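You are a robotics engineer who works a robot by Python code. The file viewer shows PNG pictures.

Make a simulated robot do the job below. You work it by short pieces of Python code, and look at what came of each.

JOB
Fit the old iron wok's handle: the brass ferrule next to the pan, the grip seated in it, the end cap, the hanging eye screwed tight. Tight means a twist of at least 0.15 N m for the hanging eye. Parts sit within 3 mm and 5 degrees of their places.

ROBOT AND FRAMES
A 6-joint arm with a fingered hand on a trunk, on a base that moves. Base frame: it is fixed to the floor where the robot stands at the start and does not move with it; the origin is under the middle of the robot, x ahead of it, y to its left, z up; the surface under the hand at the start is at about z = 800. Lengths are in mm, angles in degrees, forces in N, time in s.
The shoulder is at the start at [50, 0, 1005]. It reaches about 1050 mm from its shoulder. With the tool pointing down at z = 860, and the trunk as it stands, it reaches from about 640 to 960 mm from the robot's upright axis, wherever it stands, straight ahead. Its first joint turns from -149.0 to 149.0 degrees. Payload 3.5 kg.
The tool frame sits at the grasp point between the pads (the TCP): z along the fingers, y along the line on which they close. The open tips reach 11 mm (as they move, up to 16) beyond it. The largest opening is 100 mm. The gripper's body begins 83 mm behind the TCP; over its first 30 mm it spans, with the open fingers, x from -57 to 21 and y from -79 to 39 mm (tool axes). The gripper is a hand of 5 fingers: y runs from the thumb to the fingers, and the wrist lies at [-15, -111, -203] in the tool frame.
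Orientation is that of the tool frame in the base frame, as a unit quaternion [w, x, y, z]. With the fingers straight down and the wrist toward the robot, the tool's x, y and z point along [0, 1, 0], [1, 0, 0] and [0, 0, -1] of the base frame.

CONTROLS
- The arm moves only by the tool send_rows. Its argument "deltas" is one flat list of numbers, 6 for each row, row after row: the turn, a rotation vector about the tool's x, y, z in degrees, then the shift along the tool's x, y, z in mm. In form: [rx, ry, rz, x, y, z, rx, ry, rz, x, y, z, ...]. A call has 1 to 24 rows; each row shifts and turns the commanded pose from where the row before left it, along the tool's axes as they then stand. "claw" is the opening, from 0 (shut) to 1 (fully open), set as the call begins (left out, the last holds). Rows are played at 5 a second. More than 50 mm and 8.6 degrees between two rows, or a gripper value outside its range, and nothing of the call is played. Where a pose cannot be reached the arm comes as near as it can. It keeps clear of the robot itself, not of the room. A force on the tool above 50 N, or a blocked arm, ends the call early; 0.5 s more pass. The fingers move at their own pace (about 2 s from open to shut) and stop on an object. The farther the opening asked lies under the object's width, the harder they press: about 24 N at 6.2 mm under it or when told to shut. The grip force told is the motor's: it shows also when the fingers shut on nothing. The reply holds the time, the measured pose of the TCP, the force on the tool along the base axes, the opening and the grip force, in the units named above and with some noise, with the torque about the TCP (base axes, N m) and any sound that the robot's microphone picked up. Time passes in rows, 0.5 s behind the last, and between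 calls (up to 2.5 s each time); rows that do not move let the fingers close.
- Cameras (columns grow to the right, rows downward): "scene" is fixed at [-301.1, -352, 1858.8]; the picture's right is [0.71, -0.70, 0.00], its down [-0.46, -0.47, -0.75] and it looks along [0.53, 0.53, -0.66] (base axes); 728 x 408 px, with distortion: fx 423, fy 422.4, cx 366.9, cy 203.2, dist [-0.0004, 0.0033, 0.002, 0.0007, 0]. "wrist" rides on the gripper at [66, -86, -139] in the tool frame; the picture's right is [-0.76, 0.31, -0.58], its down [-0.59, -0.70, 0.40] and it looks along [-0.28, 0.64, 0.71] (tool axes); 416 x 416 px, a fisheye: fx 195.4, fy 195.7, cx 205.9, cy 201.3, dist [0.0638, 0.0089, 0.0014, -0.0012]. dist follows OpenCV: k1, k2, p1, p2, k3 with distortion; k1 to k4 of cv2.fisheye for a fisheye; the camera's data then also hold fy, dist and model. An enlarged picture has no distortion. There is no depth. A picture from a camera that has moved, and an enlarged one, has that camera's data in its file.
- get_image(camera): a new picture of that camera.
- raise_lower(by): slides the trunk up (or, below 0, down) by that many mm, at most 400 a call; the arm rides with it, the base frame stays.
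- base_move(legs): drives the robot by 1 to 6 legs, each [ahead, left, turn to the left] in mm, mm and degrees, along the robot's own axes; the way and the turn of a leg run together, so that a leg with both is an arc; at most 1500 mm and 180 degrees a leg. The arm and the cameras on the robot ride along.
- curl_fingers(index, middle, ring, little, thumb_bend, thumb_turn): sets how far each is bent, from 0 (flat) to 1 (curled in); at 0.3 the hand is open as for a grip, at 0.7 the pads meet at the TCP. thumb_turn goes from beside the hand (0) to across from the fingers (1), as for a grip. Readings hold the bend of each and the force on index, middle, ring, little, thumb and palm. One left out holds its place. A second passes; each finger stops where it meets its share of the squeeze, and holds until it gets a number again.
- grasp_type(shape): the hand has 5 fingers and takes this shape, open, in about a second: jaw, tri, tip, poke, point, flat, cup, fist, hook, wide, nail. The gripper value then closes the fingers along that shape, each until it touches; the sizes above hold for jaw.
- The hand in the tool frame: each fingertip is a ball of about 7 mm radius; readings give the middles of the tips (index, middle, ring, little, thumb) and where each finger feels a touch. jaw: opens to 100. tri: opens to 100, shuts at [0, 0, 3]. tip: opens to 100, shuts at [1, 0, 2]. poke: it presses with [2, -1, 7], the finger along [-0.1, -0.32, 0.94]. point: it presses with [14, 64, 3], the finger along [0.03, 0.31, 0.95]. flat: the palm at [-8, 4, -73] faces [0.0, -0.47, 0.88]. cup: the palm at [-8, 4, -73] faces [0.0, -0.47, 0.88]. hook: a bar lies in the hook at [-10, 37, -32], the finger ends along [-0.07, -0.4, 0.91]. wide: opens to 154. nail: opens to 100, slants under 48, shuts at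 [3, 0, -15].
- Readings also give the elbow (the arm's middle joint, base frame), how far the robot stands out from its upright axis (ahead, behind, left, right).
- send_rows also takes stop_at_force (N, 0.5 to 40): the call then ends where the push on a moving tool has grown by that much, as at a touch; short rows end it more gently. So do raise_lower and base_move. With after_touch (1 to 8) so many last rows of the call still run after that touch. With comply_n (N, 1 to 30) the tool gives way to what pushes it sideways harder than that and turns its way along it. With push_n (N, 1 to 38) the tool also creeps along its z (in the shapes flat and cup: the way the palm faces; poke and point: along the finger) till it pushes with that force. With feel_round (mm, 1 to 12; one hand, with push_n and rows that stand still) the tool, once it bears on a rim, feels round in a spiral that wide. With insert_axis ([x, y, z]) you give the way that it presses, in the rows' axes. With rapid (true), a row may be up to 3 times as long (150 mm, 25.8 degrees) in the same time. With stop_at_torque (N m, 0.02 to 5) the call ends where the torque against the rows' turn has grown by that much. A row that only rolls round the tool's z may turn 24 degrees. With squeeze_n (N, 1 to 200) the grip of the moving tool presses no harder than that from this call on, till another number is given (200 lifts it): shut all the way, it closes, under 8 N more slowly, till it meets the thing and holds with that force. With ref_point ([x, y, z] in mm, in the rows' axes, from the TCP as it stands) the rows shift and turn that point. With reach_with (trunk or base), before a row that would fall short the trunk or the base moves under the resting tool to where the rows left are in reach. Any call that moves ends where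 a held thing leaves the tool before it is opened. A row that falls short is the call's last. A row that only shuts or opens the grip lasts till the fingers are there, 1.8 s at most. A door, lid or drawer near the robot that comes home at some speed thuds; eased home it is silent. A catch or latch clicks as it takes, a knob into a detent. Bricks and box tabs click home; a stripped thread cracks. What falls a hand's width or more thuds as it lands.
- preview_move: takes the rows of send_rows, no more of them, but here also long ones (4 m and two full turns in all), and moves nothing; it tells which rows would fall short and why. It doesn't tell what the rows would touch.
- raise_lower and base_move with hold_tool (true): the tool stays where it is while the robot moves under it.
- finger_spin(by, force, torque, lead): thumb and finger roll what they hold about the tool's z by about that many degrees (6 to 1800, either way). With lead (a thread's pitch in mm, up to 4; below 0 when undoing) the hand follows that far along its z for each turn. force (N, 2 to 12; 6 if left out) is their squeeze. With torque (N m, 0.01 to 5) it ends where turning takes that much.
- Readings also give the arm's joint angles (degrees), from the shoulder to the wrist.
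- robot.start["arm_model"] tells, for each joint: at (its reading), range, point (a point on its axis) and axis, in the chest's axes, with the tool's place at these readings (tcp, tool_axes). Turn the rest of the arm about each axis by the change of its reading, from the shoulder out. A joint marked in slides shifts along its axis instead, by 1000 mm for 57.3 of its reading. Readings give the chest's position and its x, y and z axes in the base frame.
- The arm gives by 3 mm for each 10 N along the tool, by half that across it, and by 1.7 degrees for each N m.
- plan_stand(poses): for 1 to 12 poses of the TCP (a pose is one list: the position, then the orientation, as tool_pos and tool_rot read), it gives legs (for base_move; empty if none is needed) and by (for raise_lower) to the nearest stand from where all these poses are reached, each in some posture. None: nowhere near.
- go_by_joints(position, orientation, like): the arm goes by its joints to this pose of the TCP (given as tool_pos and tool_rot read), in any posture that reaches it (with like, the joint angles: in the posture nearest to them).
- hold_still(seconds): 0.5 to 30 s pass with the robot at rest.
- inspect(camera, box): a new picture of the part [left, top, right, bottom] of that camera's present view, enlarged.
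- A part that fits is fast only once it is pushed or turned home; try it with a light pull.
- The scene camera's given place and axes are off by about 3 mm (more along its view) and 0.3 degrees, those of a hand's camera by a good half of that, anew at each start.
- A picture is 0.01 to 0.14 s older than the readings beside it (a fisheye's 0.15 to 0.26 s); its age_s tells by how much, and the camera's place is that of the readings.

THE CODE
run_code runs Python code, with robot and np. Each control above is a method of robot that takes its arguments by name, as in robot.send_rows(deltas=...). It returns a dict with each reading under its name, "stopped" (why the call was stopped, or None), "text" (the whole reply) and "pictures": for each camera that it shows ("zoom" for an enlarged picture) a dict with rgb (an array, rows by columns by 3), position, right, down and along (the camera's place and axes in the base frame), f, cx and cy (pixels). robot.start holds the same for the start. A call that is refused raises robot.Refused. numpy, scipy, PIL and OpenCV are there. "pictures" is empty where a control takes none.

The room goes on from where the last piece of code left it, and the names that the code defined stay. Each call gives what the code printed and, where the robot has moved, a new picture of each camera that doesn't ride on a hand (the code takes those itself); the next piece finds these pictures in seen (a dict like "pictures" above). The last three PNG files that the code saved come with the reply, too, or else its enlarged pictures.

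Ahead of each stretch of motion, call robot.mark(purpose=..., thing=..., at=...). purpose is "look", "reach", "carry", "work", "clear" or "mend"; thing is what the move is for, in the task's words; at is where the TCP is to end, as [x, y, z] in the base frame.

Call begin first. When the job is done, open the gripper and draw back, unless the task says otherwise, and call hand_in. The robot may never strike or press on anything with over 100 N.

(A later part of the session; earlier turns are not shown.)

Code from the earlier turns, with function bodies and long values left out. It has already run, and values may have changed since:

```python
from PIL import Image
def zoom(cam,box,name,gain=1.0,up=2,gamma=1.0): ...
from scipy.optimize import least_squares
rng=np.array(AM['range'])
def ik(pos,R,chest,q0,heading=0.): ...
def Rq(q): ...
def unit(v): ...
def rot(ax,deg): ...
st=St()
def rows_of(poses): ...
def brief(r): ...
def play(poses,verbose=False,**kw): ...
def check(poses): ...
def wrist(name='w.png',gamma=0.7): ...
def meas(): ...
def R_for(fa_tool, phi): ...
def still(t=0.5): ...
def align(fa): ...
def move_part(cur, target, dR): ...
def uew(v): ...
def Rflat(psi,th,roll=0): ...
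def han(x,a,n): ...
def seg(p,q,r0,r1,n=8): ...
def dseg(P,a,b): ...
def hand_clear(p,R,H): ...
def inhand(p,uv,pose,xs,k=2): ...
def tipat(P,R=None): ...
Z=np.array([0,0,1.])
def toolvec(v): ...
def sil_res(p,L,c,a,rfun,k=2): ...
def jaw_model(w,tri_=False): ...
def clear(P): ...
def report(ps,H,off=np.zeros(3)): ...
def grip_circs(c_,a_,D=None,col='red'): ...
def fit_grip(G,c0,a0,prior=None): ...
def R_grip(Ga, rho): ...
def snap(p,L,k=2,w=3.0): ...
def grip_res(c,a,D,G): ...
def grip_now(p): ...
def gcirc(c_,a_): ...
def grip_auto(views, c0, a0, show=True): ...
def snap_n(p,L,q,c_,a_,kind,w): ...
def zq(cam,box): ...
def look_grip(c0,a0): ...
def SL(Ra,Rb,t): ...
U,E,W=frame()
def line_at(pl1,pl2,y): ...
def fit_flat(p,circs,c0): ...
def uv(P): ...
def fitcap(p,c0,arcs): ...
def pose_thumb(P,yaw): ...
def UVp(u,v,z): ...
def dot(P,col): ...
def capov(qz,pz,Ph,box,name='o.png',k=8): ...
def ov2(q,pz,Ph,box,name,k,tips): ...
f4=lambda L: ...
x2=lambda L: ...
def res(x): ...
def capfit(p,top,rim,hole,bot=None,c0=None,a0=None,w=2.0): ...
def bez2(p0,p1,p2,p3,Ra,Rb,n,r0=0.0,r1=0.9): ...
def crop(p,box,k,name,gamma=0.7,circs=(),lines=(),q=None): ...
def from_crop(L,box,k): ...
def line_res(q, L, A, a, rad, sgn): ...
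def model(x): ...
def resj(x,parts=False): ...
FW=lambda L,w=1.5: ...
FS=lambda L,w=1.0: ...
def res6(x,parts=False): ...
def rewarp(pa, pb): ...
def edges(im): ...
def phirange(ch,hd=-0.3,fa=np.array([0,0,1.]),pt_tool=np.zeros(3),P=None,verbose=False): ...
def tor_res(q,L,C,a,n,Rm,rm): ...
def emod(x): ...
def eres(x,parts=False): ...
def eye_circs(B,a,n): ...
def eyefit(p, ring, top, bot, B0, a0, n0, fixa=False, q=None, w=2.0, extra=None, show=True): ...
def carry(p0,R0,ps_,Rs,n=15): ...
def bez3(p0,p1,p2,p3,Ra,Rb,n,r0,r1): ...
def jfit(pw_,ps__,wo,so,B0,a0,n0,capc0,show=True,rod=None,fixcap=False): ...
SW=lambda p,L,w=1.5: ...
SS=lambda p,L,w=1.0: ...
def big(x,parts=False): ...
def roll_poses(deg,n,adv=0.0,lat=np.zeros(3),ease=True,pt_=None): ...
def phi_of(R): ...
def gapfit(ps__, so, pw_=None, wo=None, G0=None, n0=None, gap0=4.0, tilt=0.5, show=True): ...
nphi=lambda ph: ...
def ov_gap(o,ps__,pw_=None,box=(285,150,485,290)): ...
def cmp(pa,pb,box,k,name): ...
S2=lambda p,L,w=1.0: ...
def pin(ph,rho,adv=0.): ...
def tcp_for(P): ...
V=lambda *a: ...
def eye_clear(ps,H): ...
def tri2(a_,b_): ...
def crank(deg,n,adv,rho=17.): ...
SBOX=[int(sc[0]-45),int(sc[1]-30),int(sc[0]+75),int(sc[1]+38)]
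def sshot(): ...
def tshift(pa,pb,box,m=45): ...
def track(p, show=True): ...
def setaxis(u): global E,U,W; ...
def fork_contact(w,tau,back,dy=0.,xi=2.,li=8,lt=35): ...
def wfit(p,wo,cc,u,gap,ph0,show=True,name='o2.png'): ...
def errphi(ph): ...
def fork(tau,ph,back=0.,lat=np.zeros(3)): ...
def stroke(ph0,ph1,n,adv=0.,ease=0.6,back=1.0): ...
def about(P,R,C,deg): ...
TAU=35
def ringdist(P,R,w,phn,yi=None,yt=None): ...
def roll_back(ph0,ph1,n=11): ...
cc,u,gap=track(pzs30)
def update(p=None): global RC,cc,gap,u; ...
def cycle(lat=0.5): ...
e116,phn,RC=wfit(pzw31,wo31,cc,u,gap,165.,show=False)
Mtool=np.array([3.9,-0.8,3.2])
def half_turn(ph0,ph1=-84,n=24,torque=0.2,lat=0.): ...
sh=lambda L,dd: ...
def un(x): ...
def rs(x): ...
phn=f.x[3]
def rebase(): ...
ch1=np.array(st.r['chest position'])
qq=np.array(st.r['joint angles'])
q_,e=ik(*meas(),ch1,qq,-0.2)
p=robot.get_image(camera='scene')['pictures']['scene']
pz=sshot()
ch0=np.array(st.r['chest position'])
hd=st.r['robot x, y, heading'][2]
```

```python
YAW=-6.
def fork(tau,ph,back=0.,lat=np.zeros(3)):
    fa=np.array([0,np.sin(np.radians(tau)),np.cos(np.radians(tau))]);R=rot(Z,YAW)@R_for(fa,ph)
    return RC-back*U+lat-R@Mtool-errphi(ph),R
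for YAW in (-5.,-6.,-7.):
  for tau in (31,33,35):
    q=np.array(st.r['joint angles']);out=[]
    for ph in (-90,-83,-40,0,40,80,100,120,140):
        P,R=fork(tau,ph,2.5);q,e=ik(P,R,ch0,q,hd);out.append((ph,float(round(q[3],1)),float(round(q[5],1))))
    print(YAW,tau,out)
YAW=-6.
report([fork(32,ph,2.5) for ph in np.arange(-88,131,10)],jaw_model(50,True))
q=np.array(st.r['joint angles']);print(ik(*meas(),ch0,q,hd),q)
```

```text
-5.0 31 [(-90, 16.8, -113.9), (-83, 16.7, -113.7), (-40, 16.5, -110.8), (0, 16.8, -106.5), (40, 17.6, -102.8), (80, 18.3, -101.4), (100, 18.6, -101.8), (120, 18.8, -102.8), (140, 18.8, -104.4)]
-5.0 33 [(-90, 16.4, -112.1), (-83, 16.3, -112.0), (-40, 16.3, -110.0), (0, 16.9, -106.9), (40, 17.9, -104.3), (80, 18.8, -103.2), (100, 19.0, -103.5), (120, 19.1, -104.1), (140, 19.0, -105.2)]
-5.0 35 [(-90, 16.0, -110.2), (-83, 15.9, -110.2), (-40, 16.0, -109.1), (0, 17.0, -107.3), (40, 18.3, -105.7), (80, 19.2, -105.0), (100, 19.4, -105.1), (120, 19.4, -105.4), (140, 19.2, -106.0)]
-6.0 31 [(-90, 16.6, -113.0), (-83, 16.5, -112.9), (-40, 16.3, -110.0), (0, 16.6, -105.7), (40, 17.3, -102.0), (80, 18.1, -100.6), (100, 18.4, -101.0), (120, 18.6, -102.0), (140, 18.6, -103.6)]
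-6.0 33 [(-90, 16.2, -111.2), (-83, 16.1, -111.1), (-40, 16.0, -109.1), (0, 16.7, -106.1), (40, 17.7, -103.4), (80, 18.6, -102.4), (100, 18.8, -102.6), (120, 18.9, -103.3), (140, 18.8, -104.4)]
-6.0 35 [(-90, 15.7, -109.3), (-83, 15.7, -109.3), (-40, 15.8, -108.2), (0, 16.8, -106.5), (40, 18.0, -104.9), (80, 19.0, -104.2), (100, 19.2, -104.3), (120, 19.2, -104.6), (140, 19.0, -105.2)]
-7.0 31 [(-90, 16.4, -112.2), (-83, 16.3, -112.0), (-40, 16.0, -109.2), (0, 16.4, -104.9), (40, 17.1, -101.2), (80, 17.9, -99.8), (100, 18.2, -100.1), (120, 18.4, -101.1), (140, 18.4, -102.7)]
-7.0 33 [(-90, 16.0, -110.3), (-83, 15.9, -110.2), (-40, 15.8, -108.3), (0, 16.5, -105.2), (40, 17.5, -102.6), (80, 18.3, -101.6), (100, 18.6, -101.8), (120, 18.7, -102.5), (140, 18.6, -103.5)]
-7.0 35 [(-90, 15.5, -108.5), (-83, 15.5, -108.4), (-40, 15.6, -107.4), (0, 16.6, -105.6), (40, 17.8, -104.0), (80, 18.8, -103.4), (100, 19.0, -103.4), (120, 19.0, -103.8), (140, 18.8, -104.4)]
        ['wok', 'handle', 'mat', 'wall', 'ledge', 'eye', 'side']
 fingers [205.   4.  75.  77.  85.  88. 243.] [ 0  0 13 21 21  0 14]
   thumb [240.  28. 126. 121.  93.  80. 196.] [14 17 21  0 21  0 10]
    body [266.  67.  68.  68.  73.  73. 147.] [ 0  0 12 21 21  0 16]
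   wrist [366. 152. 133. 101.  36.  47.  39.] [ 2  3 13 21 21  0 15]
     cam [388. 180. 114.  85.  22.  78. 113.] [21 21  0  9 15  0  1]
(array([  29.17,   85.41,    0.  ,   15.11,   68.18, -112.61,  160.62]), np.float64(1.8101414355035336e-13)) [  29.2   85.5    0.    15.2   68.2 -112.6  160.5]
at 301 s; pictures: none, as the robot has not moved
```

```python
YAW=0.
SG=22.;TQ=4.
def Rsq(ph,tau=None,sg=None):
    tau=TQ if tau is None else tau;sg=SG if sg is None else sg
    fa=np.array([0,np.sin(np.radians(tau)),np.cos(np.radians(tau))]);R=R_for(fa,ph)
    return rot(R[:,1],sg*np.cos(np.radians(ph)))@R
print(Rsq(0)[:,2],Rsq(180)[:,2])
def sq(ph,back=0.,lat=np.zeros(3),tau=None,sg=None):
    R=Rsq(ph,tau,sg);return RC-back*U+lat-R@Mtool,R
for tau in (0,8,15):
  for sg in (10,18,26):
    q=np.array(st.r['joint angles']);out=[]
    for ph in (-40,-30,-20,-10,0,30,60,90,120,150,170,180,190,200):
        P,R=sq(ph,tau=tau,sg=sg);q,e=ik(P,R,ch0,q,hd);out.append('%d:%.1f/%.0f'%(ph,q[3],q[5]))
    print(tau,sg,' '.join(out))
for tau,sg in ((0,22),(8,18),(15,18)):
    print(tau,sg);report([sq(ph,tau=tau,sg=sg) for ph in np.arange(-20,191,10)],jaw_model(60,True))
pm,Rm=meas();print(ringdist(pm,Rm,16,phn,13.9,-16.4),[ringdist(pm,Rm,16,phn,13.9,y)[1] for y in(-20,-24,-28,-32,-36)])
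```

```text
[ 0.43  0.88 -0.22] [ 0.42  0.84 -0.35]
0 10 -40:18.8/-120 -30:17.5/-114 -20:16.3/-108 -10:15.1/-101 0:14.0/-96 30:12.0/-82 60:11.8/-76 90:12.7/-77 120:14.1/-84 150:16.2/-95 170:18.0/-105 180:19.1/-111 190:20.1/-117 200:21.1/-122
0 18 -40:17.8/-116 -30:16.2/-109 -20:14.7/-102 -10:13.4/-95 0:12.4/-89 30:10.9/-77 60:11.5/-75 90:12.7/-77 120:13.5/-81 150:14.8/-90 170:16.5/-100 180:17.5/-106 190:18.7/-112 200:19.9/-118
0 26 -40:16.7/-112 -30:14.9/-104 -20:13.2/-96 -10:11.8/-89 0:10.7/-83 30:9.8/-72 60:11.3/-74 90:12.7/-77 120:12.9/-79 150:13.4/-85 170:14.9/-94 180:16.0/-100 190:17.3/-107 200:18.8/-114
8 10 -40:18.2/-118 -30:17.2/-113 -20:16.1/-107 -10:15.2/-102 0:14.5/-98 30:13.3/-88 60:13.6/-84 90:14.5/-85 120:15.4/-89 150:16.7/-98 170:18.0/-105 180:18.7/-110 190:19.5/-115 200:20.3/-119
8 18 -40:17.2/-114 -30:15.9/-108 -20:14.6/-102 -10:13.6/-96 0:12.8/-91 30:12.2/-83 60:13.3/-83 90:14.5/-85 120:14.8/-87 150:15.4/-92 170:16.4/-100 180:17.2/-105 190:18.1/-110 200:19.1/-115
8 26 -40:16.1/-110 -30:14.6/-103 -20:13.2/-96 -10:12.0/-90 0:11.2/-85 30:11.1/-78 60:13.0/-82 90:14.5/-85 120:14.2/-85 150:14.0/-87 170:14.9/-94 180:15.7/-99 190:16.8/-105 200:18.0/-111
15 10 -40:17.6/-116 -30:16.8/-111 -20:16.0/-107 -10:15.4/-103 0:14.9/-99 30:14.5/-92 60:15.2/-91 90:16.0/-91 120:16.6/-94 150:17.2/-99 170:17.9/-105 180:18.4/-109 190:19.0/-113 200:19.5/-117
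15 18 -40:16.6/-112 -30:15.5/-106 -20:14.5/-101 -10:13.8/-97 0:13.3/-93 30:13.3/-88 60:14.9/-90 90:16.0/-91 120:16.0/-92 150:15.8/-94 170:16.4/-100 180:16.9/-103 190:17.6/-108 200:18.4/-112
15 26 -40:15.6/-108 -30:14.2/-102 -20:13.1/-96 -10:12.2/-91 0:11.6/-87 30:12.2/-83 60:14.6/-88 90:16.0/-91 120:15.4/-89 150:14.4/-89 170:14.8/-94 180:15.4/-98 190:16.2/-103 200:17.2/-108
0 22
        ['wok', 'handle', 'mat', 'wall', 'ledge', 'eye', 'side']
 fingers [222.  26.  86.  98.  84.  88. 231.] [ 0  0  7 12 15  0 11]
   thumb [223.  21.  89. 140.  71.  80. 200.] [ 0 10 21  0  0  0 21]
    body [277.  75.  82. 101.  60.  73. 148.] [ 1  0  7 14  0  0 21]
   wrist [344. 145.  40. 139.  38.  47.  43.] [ 2  4 21 21  0  0 21]
     cam [351. 168.  53.  96.  -5.  78. 142.] [18 18 21  0  0  0 21]
8 18
        ['wok', 'handle', 'mat', 'wall', 'ledge', 'eye', 'side']
 fingers [217.  24.  83.  94.  76.  88. 235.] [15  0  7 12 21  0 10]
   thumb [228.  24.  94. 140.  75.  80. 197.] [ 0 10 20  0  0  0 21]
    body [278.  75.  78.  90.  67.  73. 148.] [ 1  0  7 14  0  0 20]
   wrist [353. 147.  75. 130.  35.  47.  37.] [ 2  4 21 21  0  0 21]
     cam [364. 170.  77.  93.  12.  78. 135.] [18 18 21  0  1  0 21]
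15 18
        ['wok', 'handle', 'mat', 'wall', 'ledge', 'eye', 'side']
 fingers [213.  22.  78.  90.  70.  88. 239.] [15  0  7 14 21  0  9]
   thumb [232.  26.  99. 141.  81.  80. 198.] [ 0 10 20  0  0  0 21]
    body [274.  74.  72.  82.  62.  73. 149.] [ 1  0  7 14 20  0 12]
   wrist [357. 148. 102. 135.  43.  47.  37.] [ 2  3 21 21  0  0 21]
     cam [368. 171.  95. 100.  30.  78. 135.] [19 18 21  0  1  0 21]
[np.float64(19.2), np.float64(5.0)] [np.float64(4.5), np.float64(3.4), np.float64(2.6), np.float64(2.9), np.float64(4.3)]
at 301 s; pictures: none, as the robot has not moved
```

```python
SG=20.;TQ=14.
sm=lambda t:(lambda x:3*x*x-2*x**3)(float(np.clip(t,0,1)))
rebase();pm,Rm=meas()
ph0=phi_of(st.R);c_now=st.p+st.R@Mtool-RC;print(ph0,uew(c_now))
PH1=172.
ps=[];n=15
for s in np.arange(1,n+1)/n:
    t=0.3*s+0.7*sm(s);ph=ph0+(PH1-ph0)*t
    b=sm((ph-ph0)/95.)
    R=Rsq(ph,35+(TQ-35)*b,SG*sm((ph-ph0)/50.))
    w_=1-sm((ph-ph0-25)/120.)
    c_=RC+w_*c_now+(3*W-8*U)*min(1,s*n/1.5)*w_-0.5*U*(1-w_)
    ps.append((c_-R@Mtool,R))
rw=np.array(rows_of(ps)).reshape(-1,6);print(np.linalg.norm(rw[:,:3],axis=1).round(1))
check(ps);report(ps,jaw_model(52,True))
for i,(P,R) in enumerate(ps): print(i,round(phi_of(R)),ringdist(P,R,min(52,16+10*(i+1)),phn),ringdist(P,R,52,phn))
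print(robot.preview_move(deltas=rows_of(ps))['text'])
```

```text
-83.65583221652363 [  3.28 -19.65   9.68]
[ 8.1 10.5 13.5 17.1 20.3 21.9 23.5 24.9 25.4 24.6 22.6 19.6 16.  12.   7.5]
15 rows; qmin [  28.2    79.88    0.     12.13   48.24 -115.39 -102.7 ] qmax [ 30.44  88.93   0.    16.09  92.66 -86.35 152.7 ] ok False
        ['wok', 'handle', 'mat', 'wall', 'ledge', 'eye', 'side']
 fingers [209.  17.  78.  91.  72.  88. 238.] [ 0  4  7 10 13  0  8]
   thumb [232.  23. 103. 140.  83.  80. 200.] [ 7  8 14  0  3  0  1]
    body [274.  77.  73.  84.  64.  73. 149.] [ 0  5  7 10 14  0  9]
   wrist [359. 150. 112. 148.  45.  47.  42.] [ 5  6 14  9  2  0 14]
     cam [366. 171. 123. 124.  36.  78. 115.] [13 13 14  3  4  0  1]
0 -76 [np.float64(22.3), np.float64(8.1)] [np.float64(31.8), np.float64(10.3)]
1 -65 [np.float64(23.1), np.float64(13.3)] [np.float64(28.7), np.float64(16.4)]
2 -50 [np.float64(22.1), np.float64(19.9)] [np.float64(24.2), np.float64(21.5)]
3 -32 [np.float64(16.9), np.float64(26.1)] [np.float64(16.9), np.float64(26.1)]
4 -12 [np.float64(10.1), np.float64(28.8)] [np.float64(10.1), np.float64(28.8)]
5 10 [np.float64(12.2), np.float64(28.6)] [np.float64(12.2), np.float64(28.6)]
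6 33 [np.float64(20.0), np.float64(24.4)] [np.float64(20.0), np.float64(24.4)]
7 56 [np.float64(20.9), np.float64(18.0)] [np.float64(20.9), np.float64(18.0)]
8 78 [np.float64(16.6), np.float64(13.6)] [np.float64(16.6), np.float64(13.6)]
9 100 [np.float64(12.8), np.float64(10.7)] [np.float64(12.8), np.float64(10.7)]
10 120 [np.float64(10.8), np.float64(10.3)] [np.float64(10.8), np.float64(10.3)]
11 138 [np.float64(10.5), np.float64(11.9)] [np.float64(10.5), np.float64(11.9)]
12 153 [np.float64(11.8), np.float64(14.3)] [np.float64(11.8), np.float64(14.3)]
13 165 [np.float64(13.5), np.float64(16.4)] [np.float64(13.5), np.float64(16.4)]
14 172 [np.float64(14.9), np.float64(17.8)] [np.float64(14.9), np.float64(17.8)]
would fall short: row 13, 14, 15 (row 13: the arm would meet the robot's body; short by 1.0 mm and 16.0 degrees; the last pose is in reach with the trunk moved by 50.0 mm; with reach_with the robot looks for a place from which the rows are in reach)
fingertips at the last pose, as now bent (base frame): [[604.0, -212.0, 965.0], [600.0, -260.0, 964.0], [611.0, -274.0, 966.0], [617.0, -283.0, 971.0], [603.0, -230.0, 941.0]]
at 301 s; pictures: scene
```

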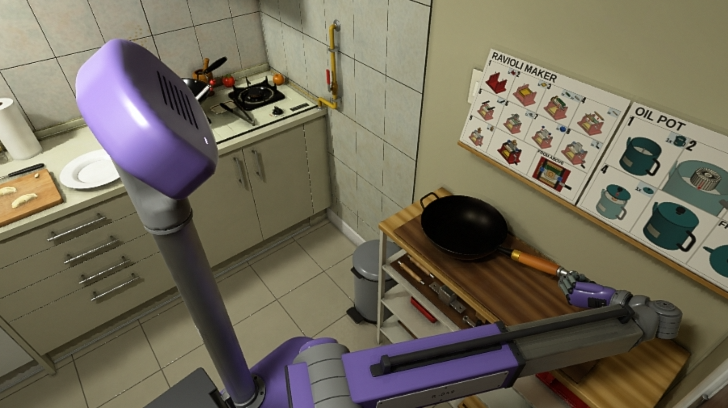

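```python
def mk(PH1,tq,sg,n=18):
    ps=[]
    for s in np.arange(1,n+1)/n:
        t=0.3*s+0.7*sm(s);ph=ph0+(PH1-ph0)*t
        b=sm((ph-ph0-10)/95.)
        R=Rsq(ph,35+(tq-35)*b,sg*sm((ph-ph0)/50.))
        w_=1-sm((ph-ph0-25)/120.)
        c_=RC+w_*c_now+(3*W-8*U)*min(1,s*n/1.5)*w_-0.5*U*(1-w_)
        ps.append((c_-R@Mtool,R))
    return ps
for tq,sg in ((14,20),(14,28),(14,35),(8,28),(8,35),(20,28)):
    ps=mk(180,tq,sg,24);Q=check(ps)
    tx=robot.preview_move(deltas=rows_of(ps))['text'].split('\n')[0]
    print(tq,sg,tx[:200],[round(phi_of(R)) for P,R in ps[-8:]],Q[-8:,5].round(0),Q[-8:,6].round(0))
```

```text
24 rows; qmin [  28.67   79.42    0.     12.27   50.78 -115.14 -109.95] qmax [ 30.44  88.2    0.    16.58  94.4  -86.35 155.98] ok False
14 20 would fall short: row 19, 20, 21, 22, 23, 24 (row 19: the arm would meet the robot's body; short by 1.0 mm and 6.0 degrees; another posture of the arm reaches the last pose; with reach_with the robot  [119, 131, 143, 153, 162, 170, 176, -180] [ -91.  -91.  -92.  -93.  -96.  -98. -100. -102.] [ -47.  -61.  -73.  -84.  -93. -101. -106. -110.]
24 rows; qmin [  28.27   78.65    0.     10.67   49.78 -115.13 -115.1 ] qmax [ 30.8   89.04   0.    15.83  96.67 -81.41 155.99] ok False
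14 28 every row is in reach [119, 131, 143, 153, 162, 170, 176, -180] [-88. -87. -87. -88. -90. -92. -95. -97.] [ -49.  -63.  -77.  -88.  -98. -106. -111. -115.]
24 rows; qmin [  27.66   77.81    0.      9.26   47.77 -115.13 -119.92] qmax [ 30.95  89.9    0.    15.82  99.16 -75.93 156.01] ok False
14 35 every row is in reach [119, 131, 143, 153, 162, 170, 176, -180] [-86. -84. -82. -83. -85. -87. -90. -92.] [ -50.  -65.  -80.  -92. -102. -110. -116. -120.]
24 rows; qmin [  27.65   76.92    0.     10.08   46.01 -115.13 -113.87] qmax [ 30.9   89.74   0.    15.71 102.03 -77.38 155.99] ok False
8 28 every row is in reach [119, 131, 143, 153, 162, 170, 176, -180] [-84. -84. -84. -86. -89. -92. -95. -98.] [ -49.  -64.  -77.  -88.  -98. -105. -110. -114.]
24 rows; qmin [  27.07   76.1     0.      8.85   44.79 -115.13 -118.62] qmax [ 30.95  90.38   0.    15.71 104.41 -72.31 156.01] ok False
8 35 every row is in reach [119, 131, 143, 153, 162, 170, 176, -180] [-82. -80. -80. -81. -84. -87. -91. -93.] [ -51.  -66.  -80.  -92. -102. -110. -115. -119.]
24 rows; qmin [  28.68   80.39    0.     11.07   52.79 -115.13 -116.22] qmax [ 30.69  88.53   0.    17.14  91.35 -84.83 155.99] ok False
20 28 every row is in reach [119, 131, 143, 153, 162, 170, 176, -180] [-92. -90. -89. -89. -90. -92. -94. -96.] [ -49.  -63.  -77.  -88.  -98. -106. -112. -116.]
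at 301 s; pictures: scene
```

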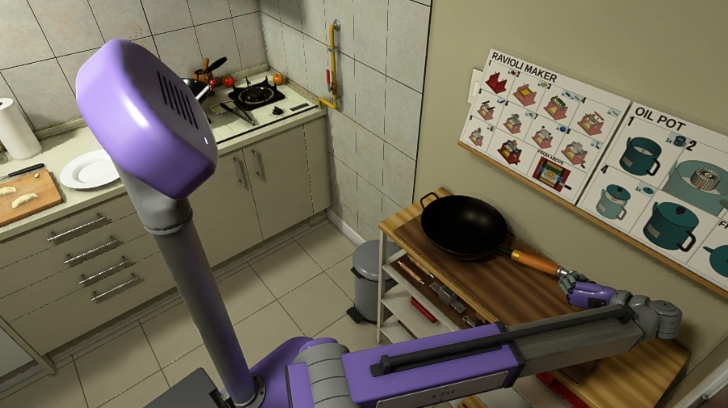

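```python
from scipy.optimize import fsolve,brentq
def Rsq(ph,tau=None,k=1.):
    tau=TQ if tau is None else tau
    fa=np.array([0,np.sin(np.radians(tau)),np.cos(np.radians(tau))]);R=R_for(fa,ph)
    return rot(R[:,1],k*(26*np.cos(np.radians(ph))-4))@R
Iq=V(5.9,15.0,3.6);Tq=V(1.9,-16.8,2.7);Mq=(Iq+Tq)/2
TF=np.linspace(0,2*np.pi,721)
def cont(P,R,N,I0=None,T0=None,full=False):
    I0=Iq if I0 is None else I0;T0=Tq if T0 is None else T0
    n=nphi(N);t=np.cross(U,n);Cr=RC+13*(np.outer(np.cos(TF),U)+np.outer(np.sin(TF),t));o=[]
    for S in ([(I0+s*V(0,0.14,-0.99),6.5 if s<12 else 7.2,s) for s in np.arange(0,30,1.)],[(T0+s*V(0,-0.57,-0.82),7.5 if s<8 else 9,s) for s in np.arange(0,20,1.)]):
        best=(1e9,)
        for c_,r_,s in S:
            w=P+R@c_;d=np.linalg.norm(Cr-w,axis=1);k=d.argmin()
            if d[k]-r_-3.2<best[0]: best=(d[k]-r_-3.2,s,(Cr[k]-RC)@U,(Cr[k]-RC)@t,np.degrees(np.arccos(abs(unit(w-Cr[k])@n))))
        o.append(best)
    return o if full else [o[0][0],o[1][0]]
for back in (0.,2.,4.):
  print('back',back)
  for ph in (175,150,120,90,60,30,0,-15):
    R=Rsq(ph)
    def f(x):
        N=ph+x[0];return cont(RC-back*U+x[1]*nphi(N)-R@Mq,R,N)
    x=least_squares(f,[45,0.],diff_step=1e-2,x_scale=[5,1]).x;N=ph+x[0]
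    print(ph,x.round(1),np.round(cont(RC-back*U+x[1]*nphi(N)-R@Mq,R,N,full=True),1).tolist())
```

```text
back 0.0
175 [52.5 -0.7] [[0.0, 0.0, 5.5, 11.8, 4.6], [-0.0, 8.0, -7.9, -10.3, 32.0]]
150 [53.3 -0.6] [[-0.0, 0.0, 5.4, 11.8, 4.2], [-0.0, 8.0, -8.0, -10.2, 31.7]]
120 [54.9 -0.5] [[-0.0, 0.0, 5.1, 12.0, 3.7], [-0.0, 1.0, -5.7, -11.7, 0.8]]
90 [56.  -0.5] [[-0.0, 0.0, 4.7, 12.1, 3.6], [-0.0, 0.0, -4.7, -12.1, 3.3]]
60 [56.6 -0.5] [[-0.0, 0.0, 4.1, 12.3, 3.7], [-0.0, 0.0, -4.1, -12.3, 3.3]]
30 [56.2 -0.4] [[0.0, 5.0, -0.7, 13.0, 6.7], [-0.0, 0.0, -3.9, -12.4, 3.9]]
0 [55.7 -0.3] [[-0.0, 6.0, -1.5, 12.9, 10.6], [0.0, 0.0, -3.8, -12.4, 4.4]]
-15 [55.8 -0.3] [[0.0, 6.0, -1.5, 12.9, 10.5], [-0.0, 0.0, -3.8, -12.4, 4.2]]
back 2.0
175 [53.6 -0.6] [[-0.0, 0.0, 3.6, 12.5, 7.7], [0.0, 1.0, -7.3, -10.8, 6.8]]
150 [54.1 -0.5] [[-0.0, 0.0, 3.5, 12.5, 7.6], [-0.0, 1.0, -7.3, -10.8, 6.7]]
120 [55.  -0.5] [[-0.0, 0.0, 3.1, 12.6, 7.3], [-0.0, 0.0, -6.7, -11.1, 1.7]]
90 [56.1 -0.5] [[-0.0, 0.0, 2.7, 12.7, 6.9], [-0.0, 0.0, -6.3, -11.4, 1.3]]
60 [56.7 -0.5] [[-0.0, 0.0, 2.1, 12.8, 6.5], [-0.0, 0.0, -5.9, -11.6, 0.9]]
30 [56.2 -0.4] [[0.0, 4.0, -1.8, 12.9, 4.5], [-0.0, 0.0, -5.6, -11.7, 0.3]]
0 [55.7 -0.3] [[0.0, 5.0, -2.5, 12.8, 8.7], [-0.0, 0.0, -5.6, -11.7, 0.5]]
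-15 [55.8 -0.3] [[-0.0, 5.0, -2.5, 12.8, 8.6], [0.0, 0.0, -5.6, -11.7, 0.3]]
back 4.0
175 [54.1 -0.5] [[-0.0, 0.0, 1.4, 12.9, 9.5], [0.0, 0.0, -8.2, -10.1, 8.6]]
150 [54.5 -0.5] [[0.0, 0.0, 1.2, 12.9, 9.3], [-0.0, 0.0, -8.1, -10.2, 8.4]]
120 [55.4 -0.5] [[-0.0, 0.0, 0.9, 13.0, 8.8], [0.0, 0.0, -7.9, -10.3, 8.0]]
90 [56.3 -0.5] [[-0.0, 0.0, 0.5, 13.0, 8.1], [-0.0, 0.0, -7.6, -10.5, 7.3]]
60 [56.9 -0.5] [[-0.0, 0.0, -0.0, 13.0, 7.2], [0.0, 0.0, -7.3, -10.8, 6.6]]
30 [56.4 -0.4] [[-0.0, 4.0, -3.6, 12.5, 7.2], [0.0, 0.0, -7.1, -10.9, 5.5]]
0 [56.  -0.3] [[-0.0, 4.0, -3.6, 12.5, 7.6], [-0.0, 0.0, -7.0, -11.0, 5.0]]
-15 [56.1 -0.3] [[0.0, 4.0, -3.6, 12.5, 7.5], [-0.0, 0.0, -7.1, -10.9, 5.1]]
at 301 s; pictures: none, as the robot has not moved
```

```python
BK=1.5
OFF=lambda ph:np.zeros(3)
def sq(ph,back=None):
    R=Rsq(ph);back=BK if back is None else back
    return RC-back*U-0.45*nphi(ph+55)-R@Mq-OFF(ph),R
PH1=168.;n=16;ps=[]
for s in np.arange(1,n+1)/n:
    t=0.35*s+0.65*sm(s);ph=ph0+(PH1-ph0)*t
    R=Rsq(ph,35+(TQ-35)*sm((ph-ph0-12)/95.),sm((ph-ph0)/40.))
    w_=1-sm((ph-ph0-25)/120.)
    Pq,Rq_=sq(ph);cq=Pq+Rq_@Mq
    c_=w_*(RC+c_now+(3*W-6*U)*min(1,s*n/1.5))+(1-w_)*cq
    ps.append((c_-R@Mq,R))
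rw=np.array(rows_of(ps)).reshape(-1,6);print(np.linalg.norm(rw[:,:3],axis=1).round(1))
check(ps);report(ps,jaw_model(52,True))
print([min(ringdist(P,R,min(50,16+10*(i+1)),phn)) for i,(P,R) in enumerate(ps)])
tx=robot.preview_move(deltas=rows_of(ps))['text'].split('\n')[0];print(tx)
if tx.startswith('every') and np.linalg.norm(rw[:,:3],axis=1).max()<25.5:
    robot.mark(purpose='mend',thing='hanging eye (roll the open hand back and centre it on the ring for the next half turn)',at=[float(x) for x in ps[-1][0]])
    r=play(ps,claw=0.5,rapid=True)
    print(r['fingertips'])
    pz=update();Image.fromarray(((pz['rgb']/255.)**0.7*255).astype(np.uint8)).resize((1456,816),Image.LANCZOS).save('z.png')
    still(0.5)
    pw=zoom('wrist',[160,205,230,275],'zw.png',gamma=0.6)
```

```text
[ 7.9  9.4 11.5 14.5 17.6 19.7 21.  22.5 23.7 23.9 23.  21.  18.2 14.9 11.4  7.6]
16 rows; qmin [  28.62   79.71    0.     11.98   51.41 -114.96 -105.19] qmax [ 30.87  88.09   0.    15.66  93.18 -84.99 152.73] ok True
        ['wok', 'handle', 'mat', 'wall', 'ledge', 'eye', 'side']
 fingers [207.  15.  79.  92.  72.  88. 236.] [ 0  4  7 10 14  0  9]
   thumb [232.  24. 104. 141.  87.  80. 200.] [ 7  9 15  0  3  0  8]
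    body [270.  76.  73.  88.  65.  73. 148.] [ 3 15  7 10 15  0  9]
   wrist [358. 150. 116. 151.  52.  47.  48.] [ 6 15 15 10  0  0  9]
     cam [352. 168. 124. 133.  44.  78. 116.] [15 15 15  4  5  0  1]
[np.float64(7.9), np.float64(12.6), np.float64(18.6), np.float64(18.3), np.float64(11.1), np.float64(8.9), np.float64(15.1), np.float64(20.7), np.float64(15.7), np.float64(12.2), np.float64(10.0), np.float64(9.5), np.float64(9.1), np.float64(10.1), np.float64(11.6), np.float64(12.8)]
every row is in reach
t 304.5 stop None pos [604.3, -226.3, 955.8] F [-0.4, -0.7, 0.2] T [-0.02, 0.0, 0.0] w 51.3 ff [0.0, 0.0, 0.0, 0.0, 0.0, 0.0] q [31.0, 79.8, 0.0, 14.0, 93.2, -90.4, -105.2]
  err [-0.04 -1.14 -0.42] [ 0.01 -0.08  0.09]
[[0.3, 30.7, 3.8], [-7.8, -11.4, -32.6], [-24.3, -15.6, -41.3], [-33.2, -15.2, -49.6], [-0.2, -33.6, 2.8]]
match 0.99 cap shift (U,E,W) [-0.22 10.83  0.18] gap 1.10 rms 0.27
zw.png 5.62 times; it has an f, cx and cy of its own (416, 416, 3) 1097.6 273.2 -20.7
at 305 s; pictures: scene, z.png, zw.png
```

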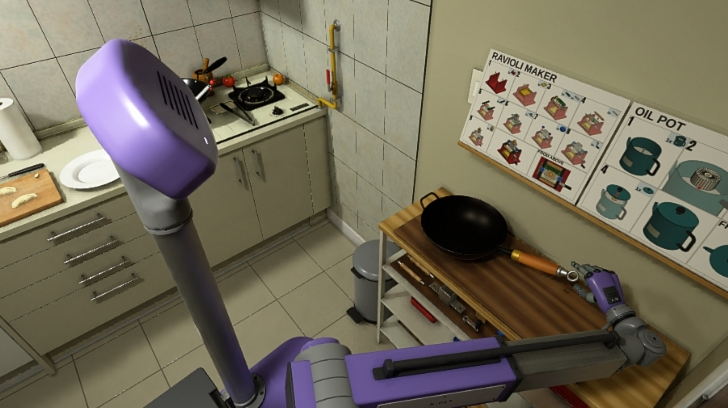

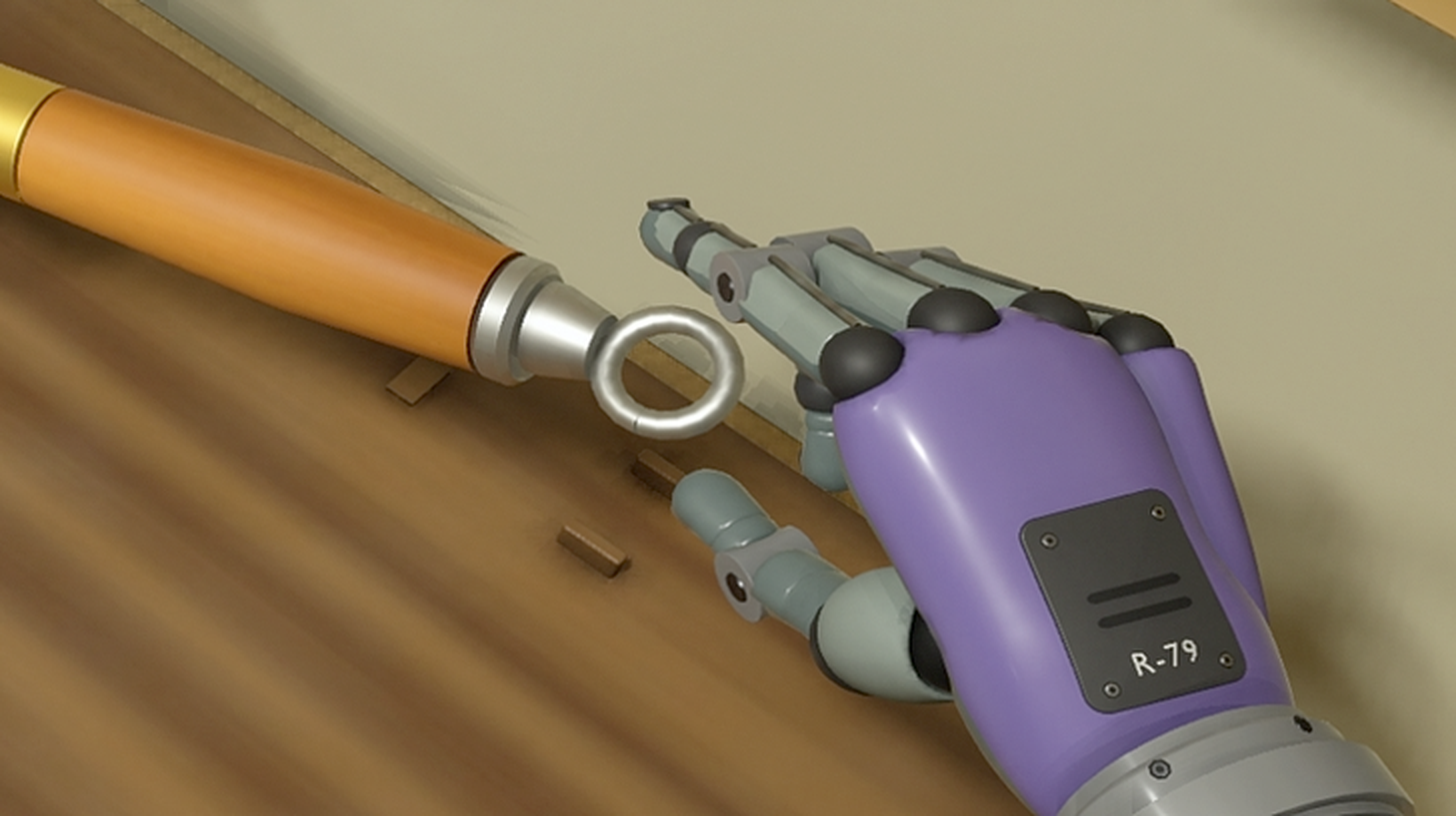

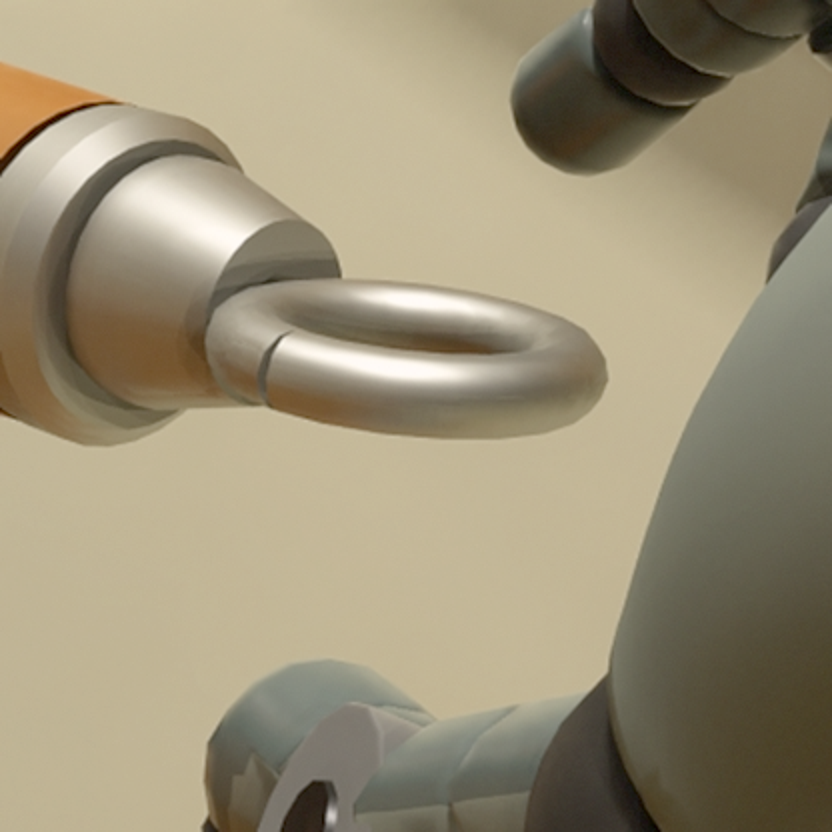

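```python
wo={'ring':snap(pw,[(400,280),(480,288),(550,312),(595,345),(608,378),(592,408),(540,431),(470,438),(400,434),(330,421),(280,409),(330,328),(400,347),(470,353)],w=2),
    'top':snap(pw,[(262,226),(292,221),(322,234),(339,260)],w=2),
    'bot':snap(pw,[(190,156),(150,162),(110,190),(80,235),(68,290),(80,350),(112,395)],w=2),
    'cbot':snap(pw,[(110,106),(70,118),(30,152)],w=2)}
d_,N_,C_=wfit(pw,wo,cc,U,gap,31.)
pm,Rm=meas();print('reading-cmd',uew(pm-st.p).round(2),'Mq',Mq,'want',st.R.T@(RC-st.p))
print('real - reading',uew(d_+st.p-pm).round(2), (d_+st.p-pm).round(2))
```

```text
rms 2.39 ring normal phi 31.3 real-cmd [-1.68  2.03 -0.67] ring centre in tool [7.72 0.23 4.33]
reading-cmd [-0.35  1.19 -0.14] Mq [ 3.9  -0.9   3.15] want [ 5.11 -0.39  3.99]
real - reading [-1.33  0.84 -0.53] [ 0.76 -1.48 -0.1 ]
at 305 s; pictures: o2.png
```

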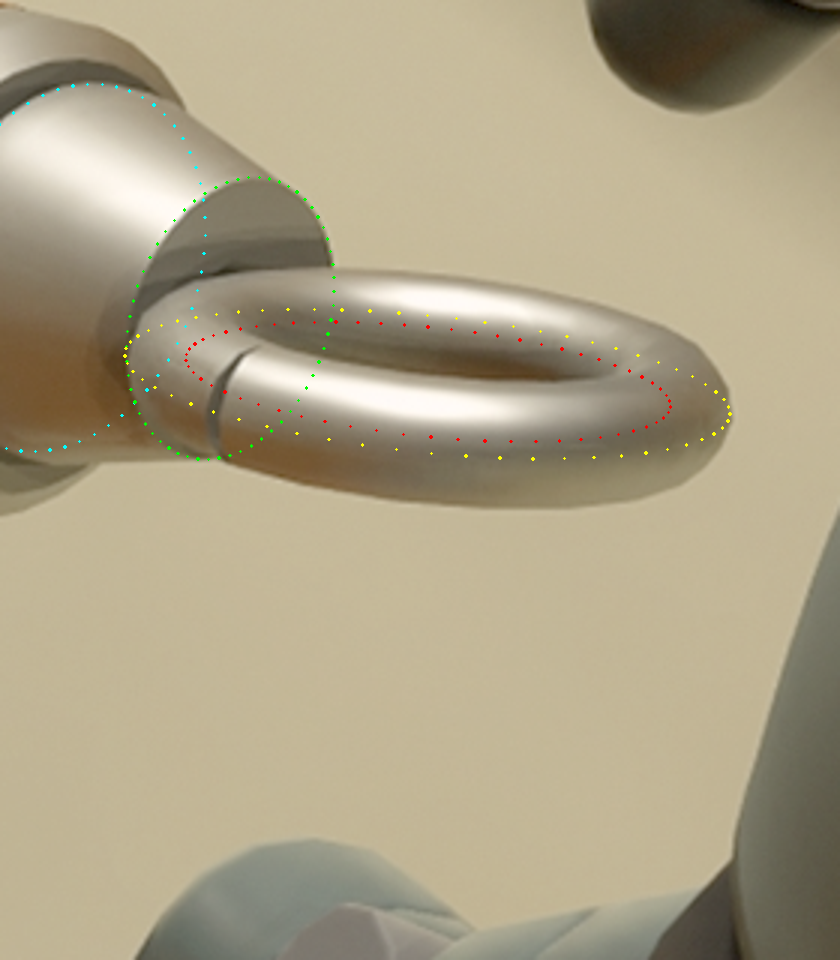

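```python
wo.pop('cbot');d_,N_,C_=wfit(pw,wo,cc,U,gap,31.,show=False)
pm,Rm=meas();o168=d_+st.p-pm;print(uew(o168))
OT={168:o168*0.8,20:np.array([-0.5,-1.0,-0.5])}
def OFF(ph):
    ks=sorted(OT);return np.array([np.interp(ph,ks,[OT[k][i] for k in ks]) for i in range(3)])
def sqstroke(a,b,n,ease=0.25,lead=3):
    dP=st.p-sq(a)[0];out=[]
    for i,s in enumerate(np.arange(1,n+1)/n):
        t=(1-ease)*s+ease*sm(s);P,R=sq(a+(b-a)*t)
        out.append((P+dP*max(0,1-(i+1)/lead)+U*(a-b)*t/360.,R))
    return out
def rep(r): print('  touch',r.get('touch'),r['fingertips'][0],r['fingertips'][4],'F',uew(r['wrist_force']).round(2),'T',uew(r['torque']).round(3),'phi',round(phi_of(Rq(r['tool_rot'])),1),r.get('sound'))
robot.mark(purpose='work',thing='hanging eye (fork the ring with index and thumb and screw it on)',at=[float(x) for x in sq(-20)[0]])
r=robot.curl_fingers(index=0.64,thumb_bend=0.627);st.r=r;brief(r);rep(r)
rebase()
sp=r['fingertips'][0][1]-r['fingertips'][4][1];print('spacing',sp)
if 29<sp<35 and max(r['finger forces'])<1.5:
    ps=sqstroke(168,75,15,lead=2)
    print(np.linalg.norm(np.array(rows_of(ps)).reshape(-1,6)[:,:3],axis=1).max())
    r=play(ps,stop_at_torque=0.12,squeeze_n=200);rep(r)
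pz=sshot();Image.fromarray(((pz['rgb']/255.)**0.7*255).astype(np.uint8)).resize((1456,816),Image.LANCZOS).save('z.png')
_=track(pz)
pw=zoom('wrist',[160,205,230,275],'zw.png',gamma=0.6)
```

```text
rms 2.49 ring normal phi 31.3 real-cmd [-1.63  2.09 -0.65] ring centre in tool [7.76 0.19 4.28]
[-1.29  0.91 -0.51]
t 306.2 stop None pos [605.5, -225.6, 956.2] F [0.1, -0.3, 0.0] T [0.02, 0.01, 0.02] w 25.0 ff [0.0, 0.1, 0.1, 0.0, 0.1, 0.0] q [30.9, 79.9, 0.0, 14.1, 93.2, -90.4, -105.0]
  touch None [6.2, 21.1, 4.7] [1.9, -18.0, 3.8] F [-0.28  0.12 -0.09] T [0.   0.02 0.02] phi 168.0 None
spacing 39.1
match 0.99 cap shift (U,E,W) [-0.23 10.82  0.18] gap 1.10 rms 0.25
zw.png 5.62 times; it has an f, cx and cy of its own (416, 416, 3) 1097.6 273.2 -20.7
at 306 s; pictures: scene, z.png, zw.png
```

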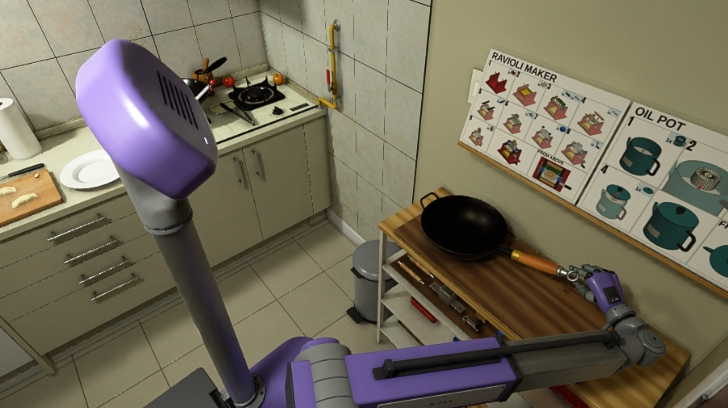

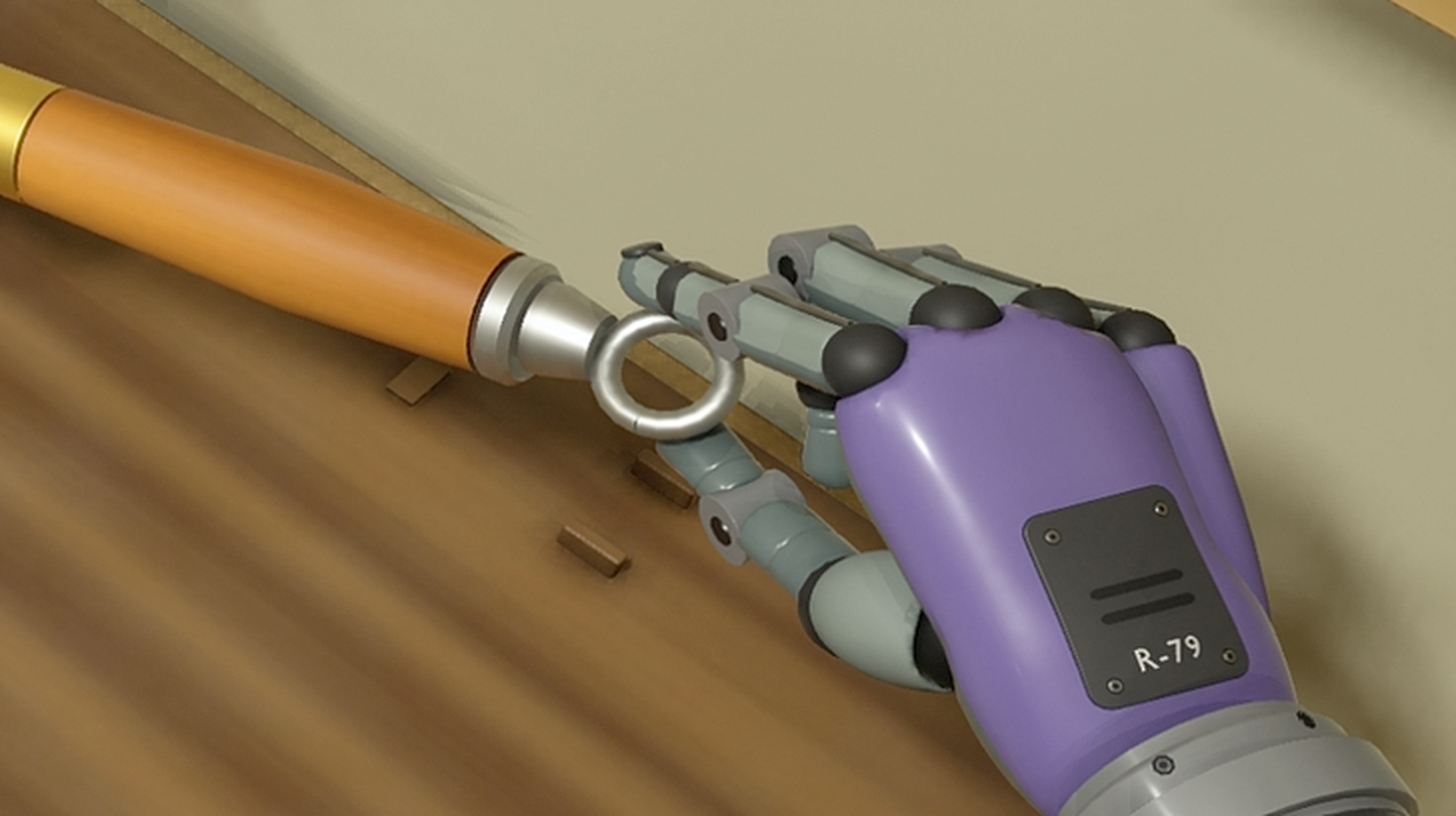

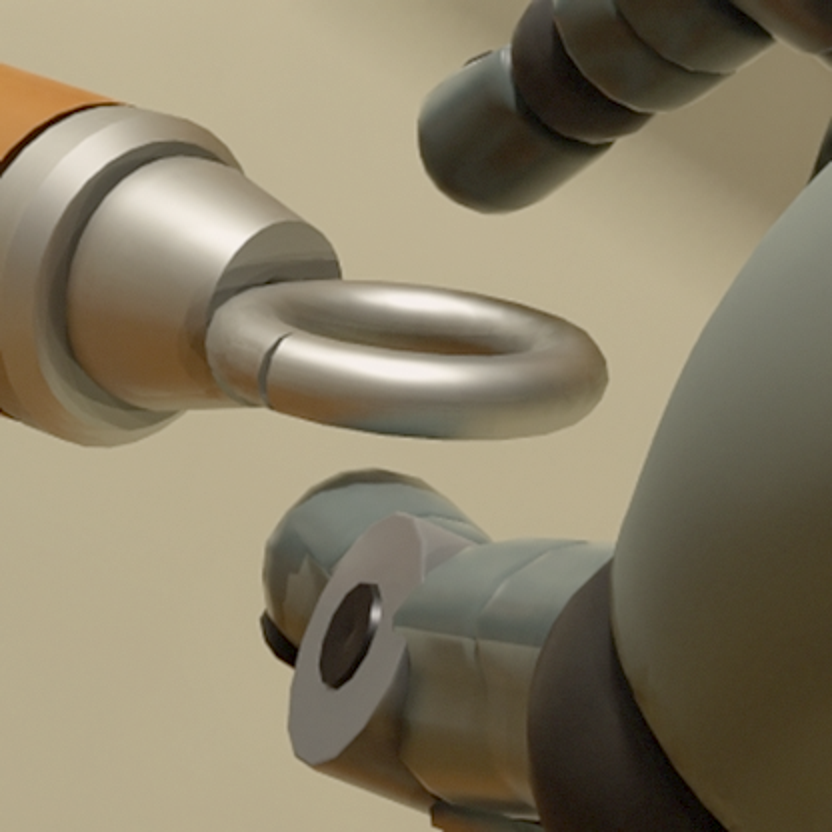

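```python
r=still(0.5);print(r['bend'],r['finger forces']);rep(r)
```

```text
[0.65, 0.91, 0.94, 0.96, 0.62, 1.0] [0.0, 0.0, 0.1, 0.0, 0.1, 0.0]
  touch None [5.9, 13.8, 4.2] [1.9, -18.0, 3.8] F [-0.67  0.55 -0.43] T [-0.01  0.01 -0.01] phi 168.0 None
at 307 s; pictures: scene
```

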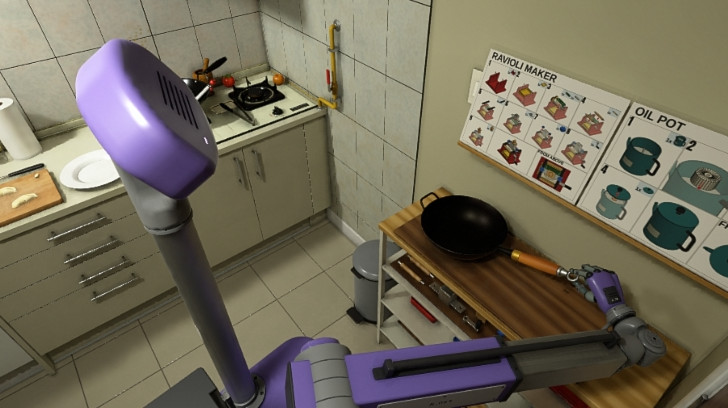

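```python
Iq=np.array(r['fingertips'][0],float);Tq=np.array(r['fingertips'][4],float);Mq=(Iq+Tq)/2
print(uew(meas()[0]-st.p));st.p=(st.p+meas()[0])/2
print('to go',uew(sq(168)[0]-st.p))
ps=sqstroke(168,75,15,lead=2)
print(np.linalg.norm(np.array(rows_of(ps)).reshape(-1,6)[:,:3],axis=1).max())
r=play(ps,stop_at_torque=0.12,squeeze_n=200);rep(r)
pz=sshot();Image.fromarray(((pz['rgb']/255.)**0.7*255).astype(np.uint8)).resize((1456,816),Image.LANCZOS).save('z.png')
_=track(pz)
pw=zoom('wrist',[160,205,230,275],'zw.png',gamma=0.6)
```

```text
[0. 0. 0.]
to go [ 0.86 -2.32  1.92]
8.110329649172888
t 310.2 stop None pos [602.3, -226.1, 950.2] F [-0.5, -0.8, -1.4] T [-0.03, -0.01, 0.0] w 20.1 ff [0.1, 0.1, 0.0, 0.1, 1.3, 0.0] q [30.1, 82.7, 0.0, 15.5, 69.5, -90.0, 0.5]
  err [-0.71 -1.36  0.  ] [0.05 0.32 0.04]
  touch [None, None, None, None, [6.9, -14.8, 4.1]] [6.7, 16.1, 3.6] [0.3, -18.2, 4.1] F [-0.35 -0.45 -1.59] T [-0.01 -0.03 -0.  ] phi 74.7 None
match 0.99 cap shift (U,E,W) [-0.54  8.39  0.08] gap 0.90 rms 0.26
zw.png 5.62 times; it has an f, cx and cy of its own (416, 416, 3) 1097.6 273.2 -20.7
at 310 s; pictures: scene, z.png, zw.png
```

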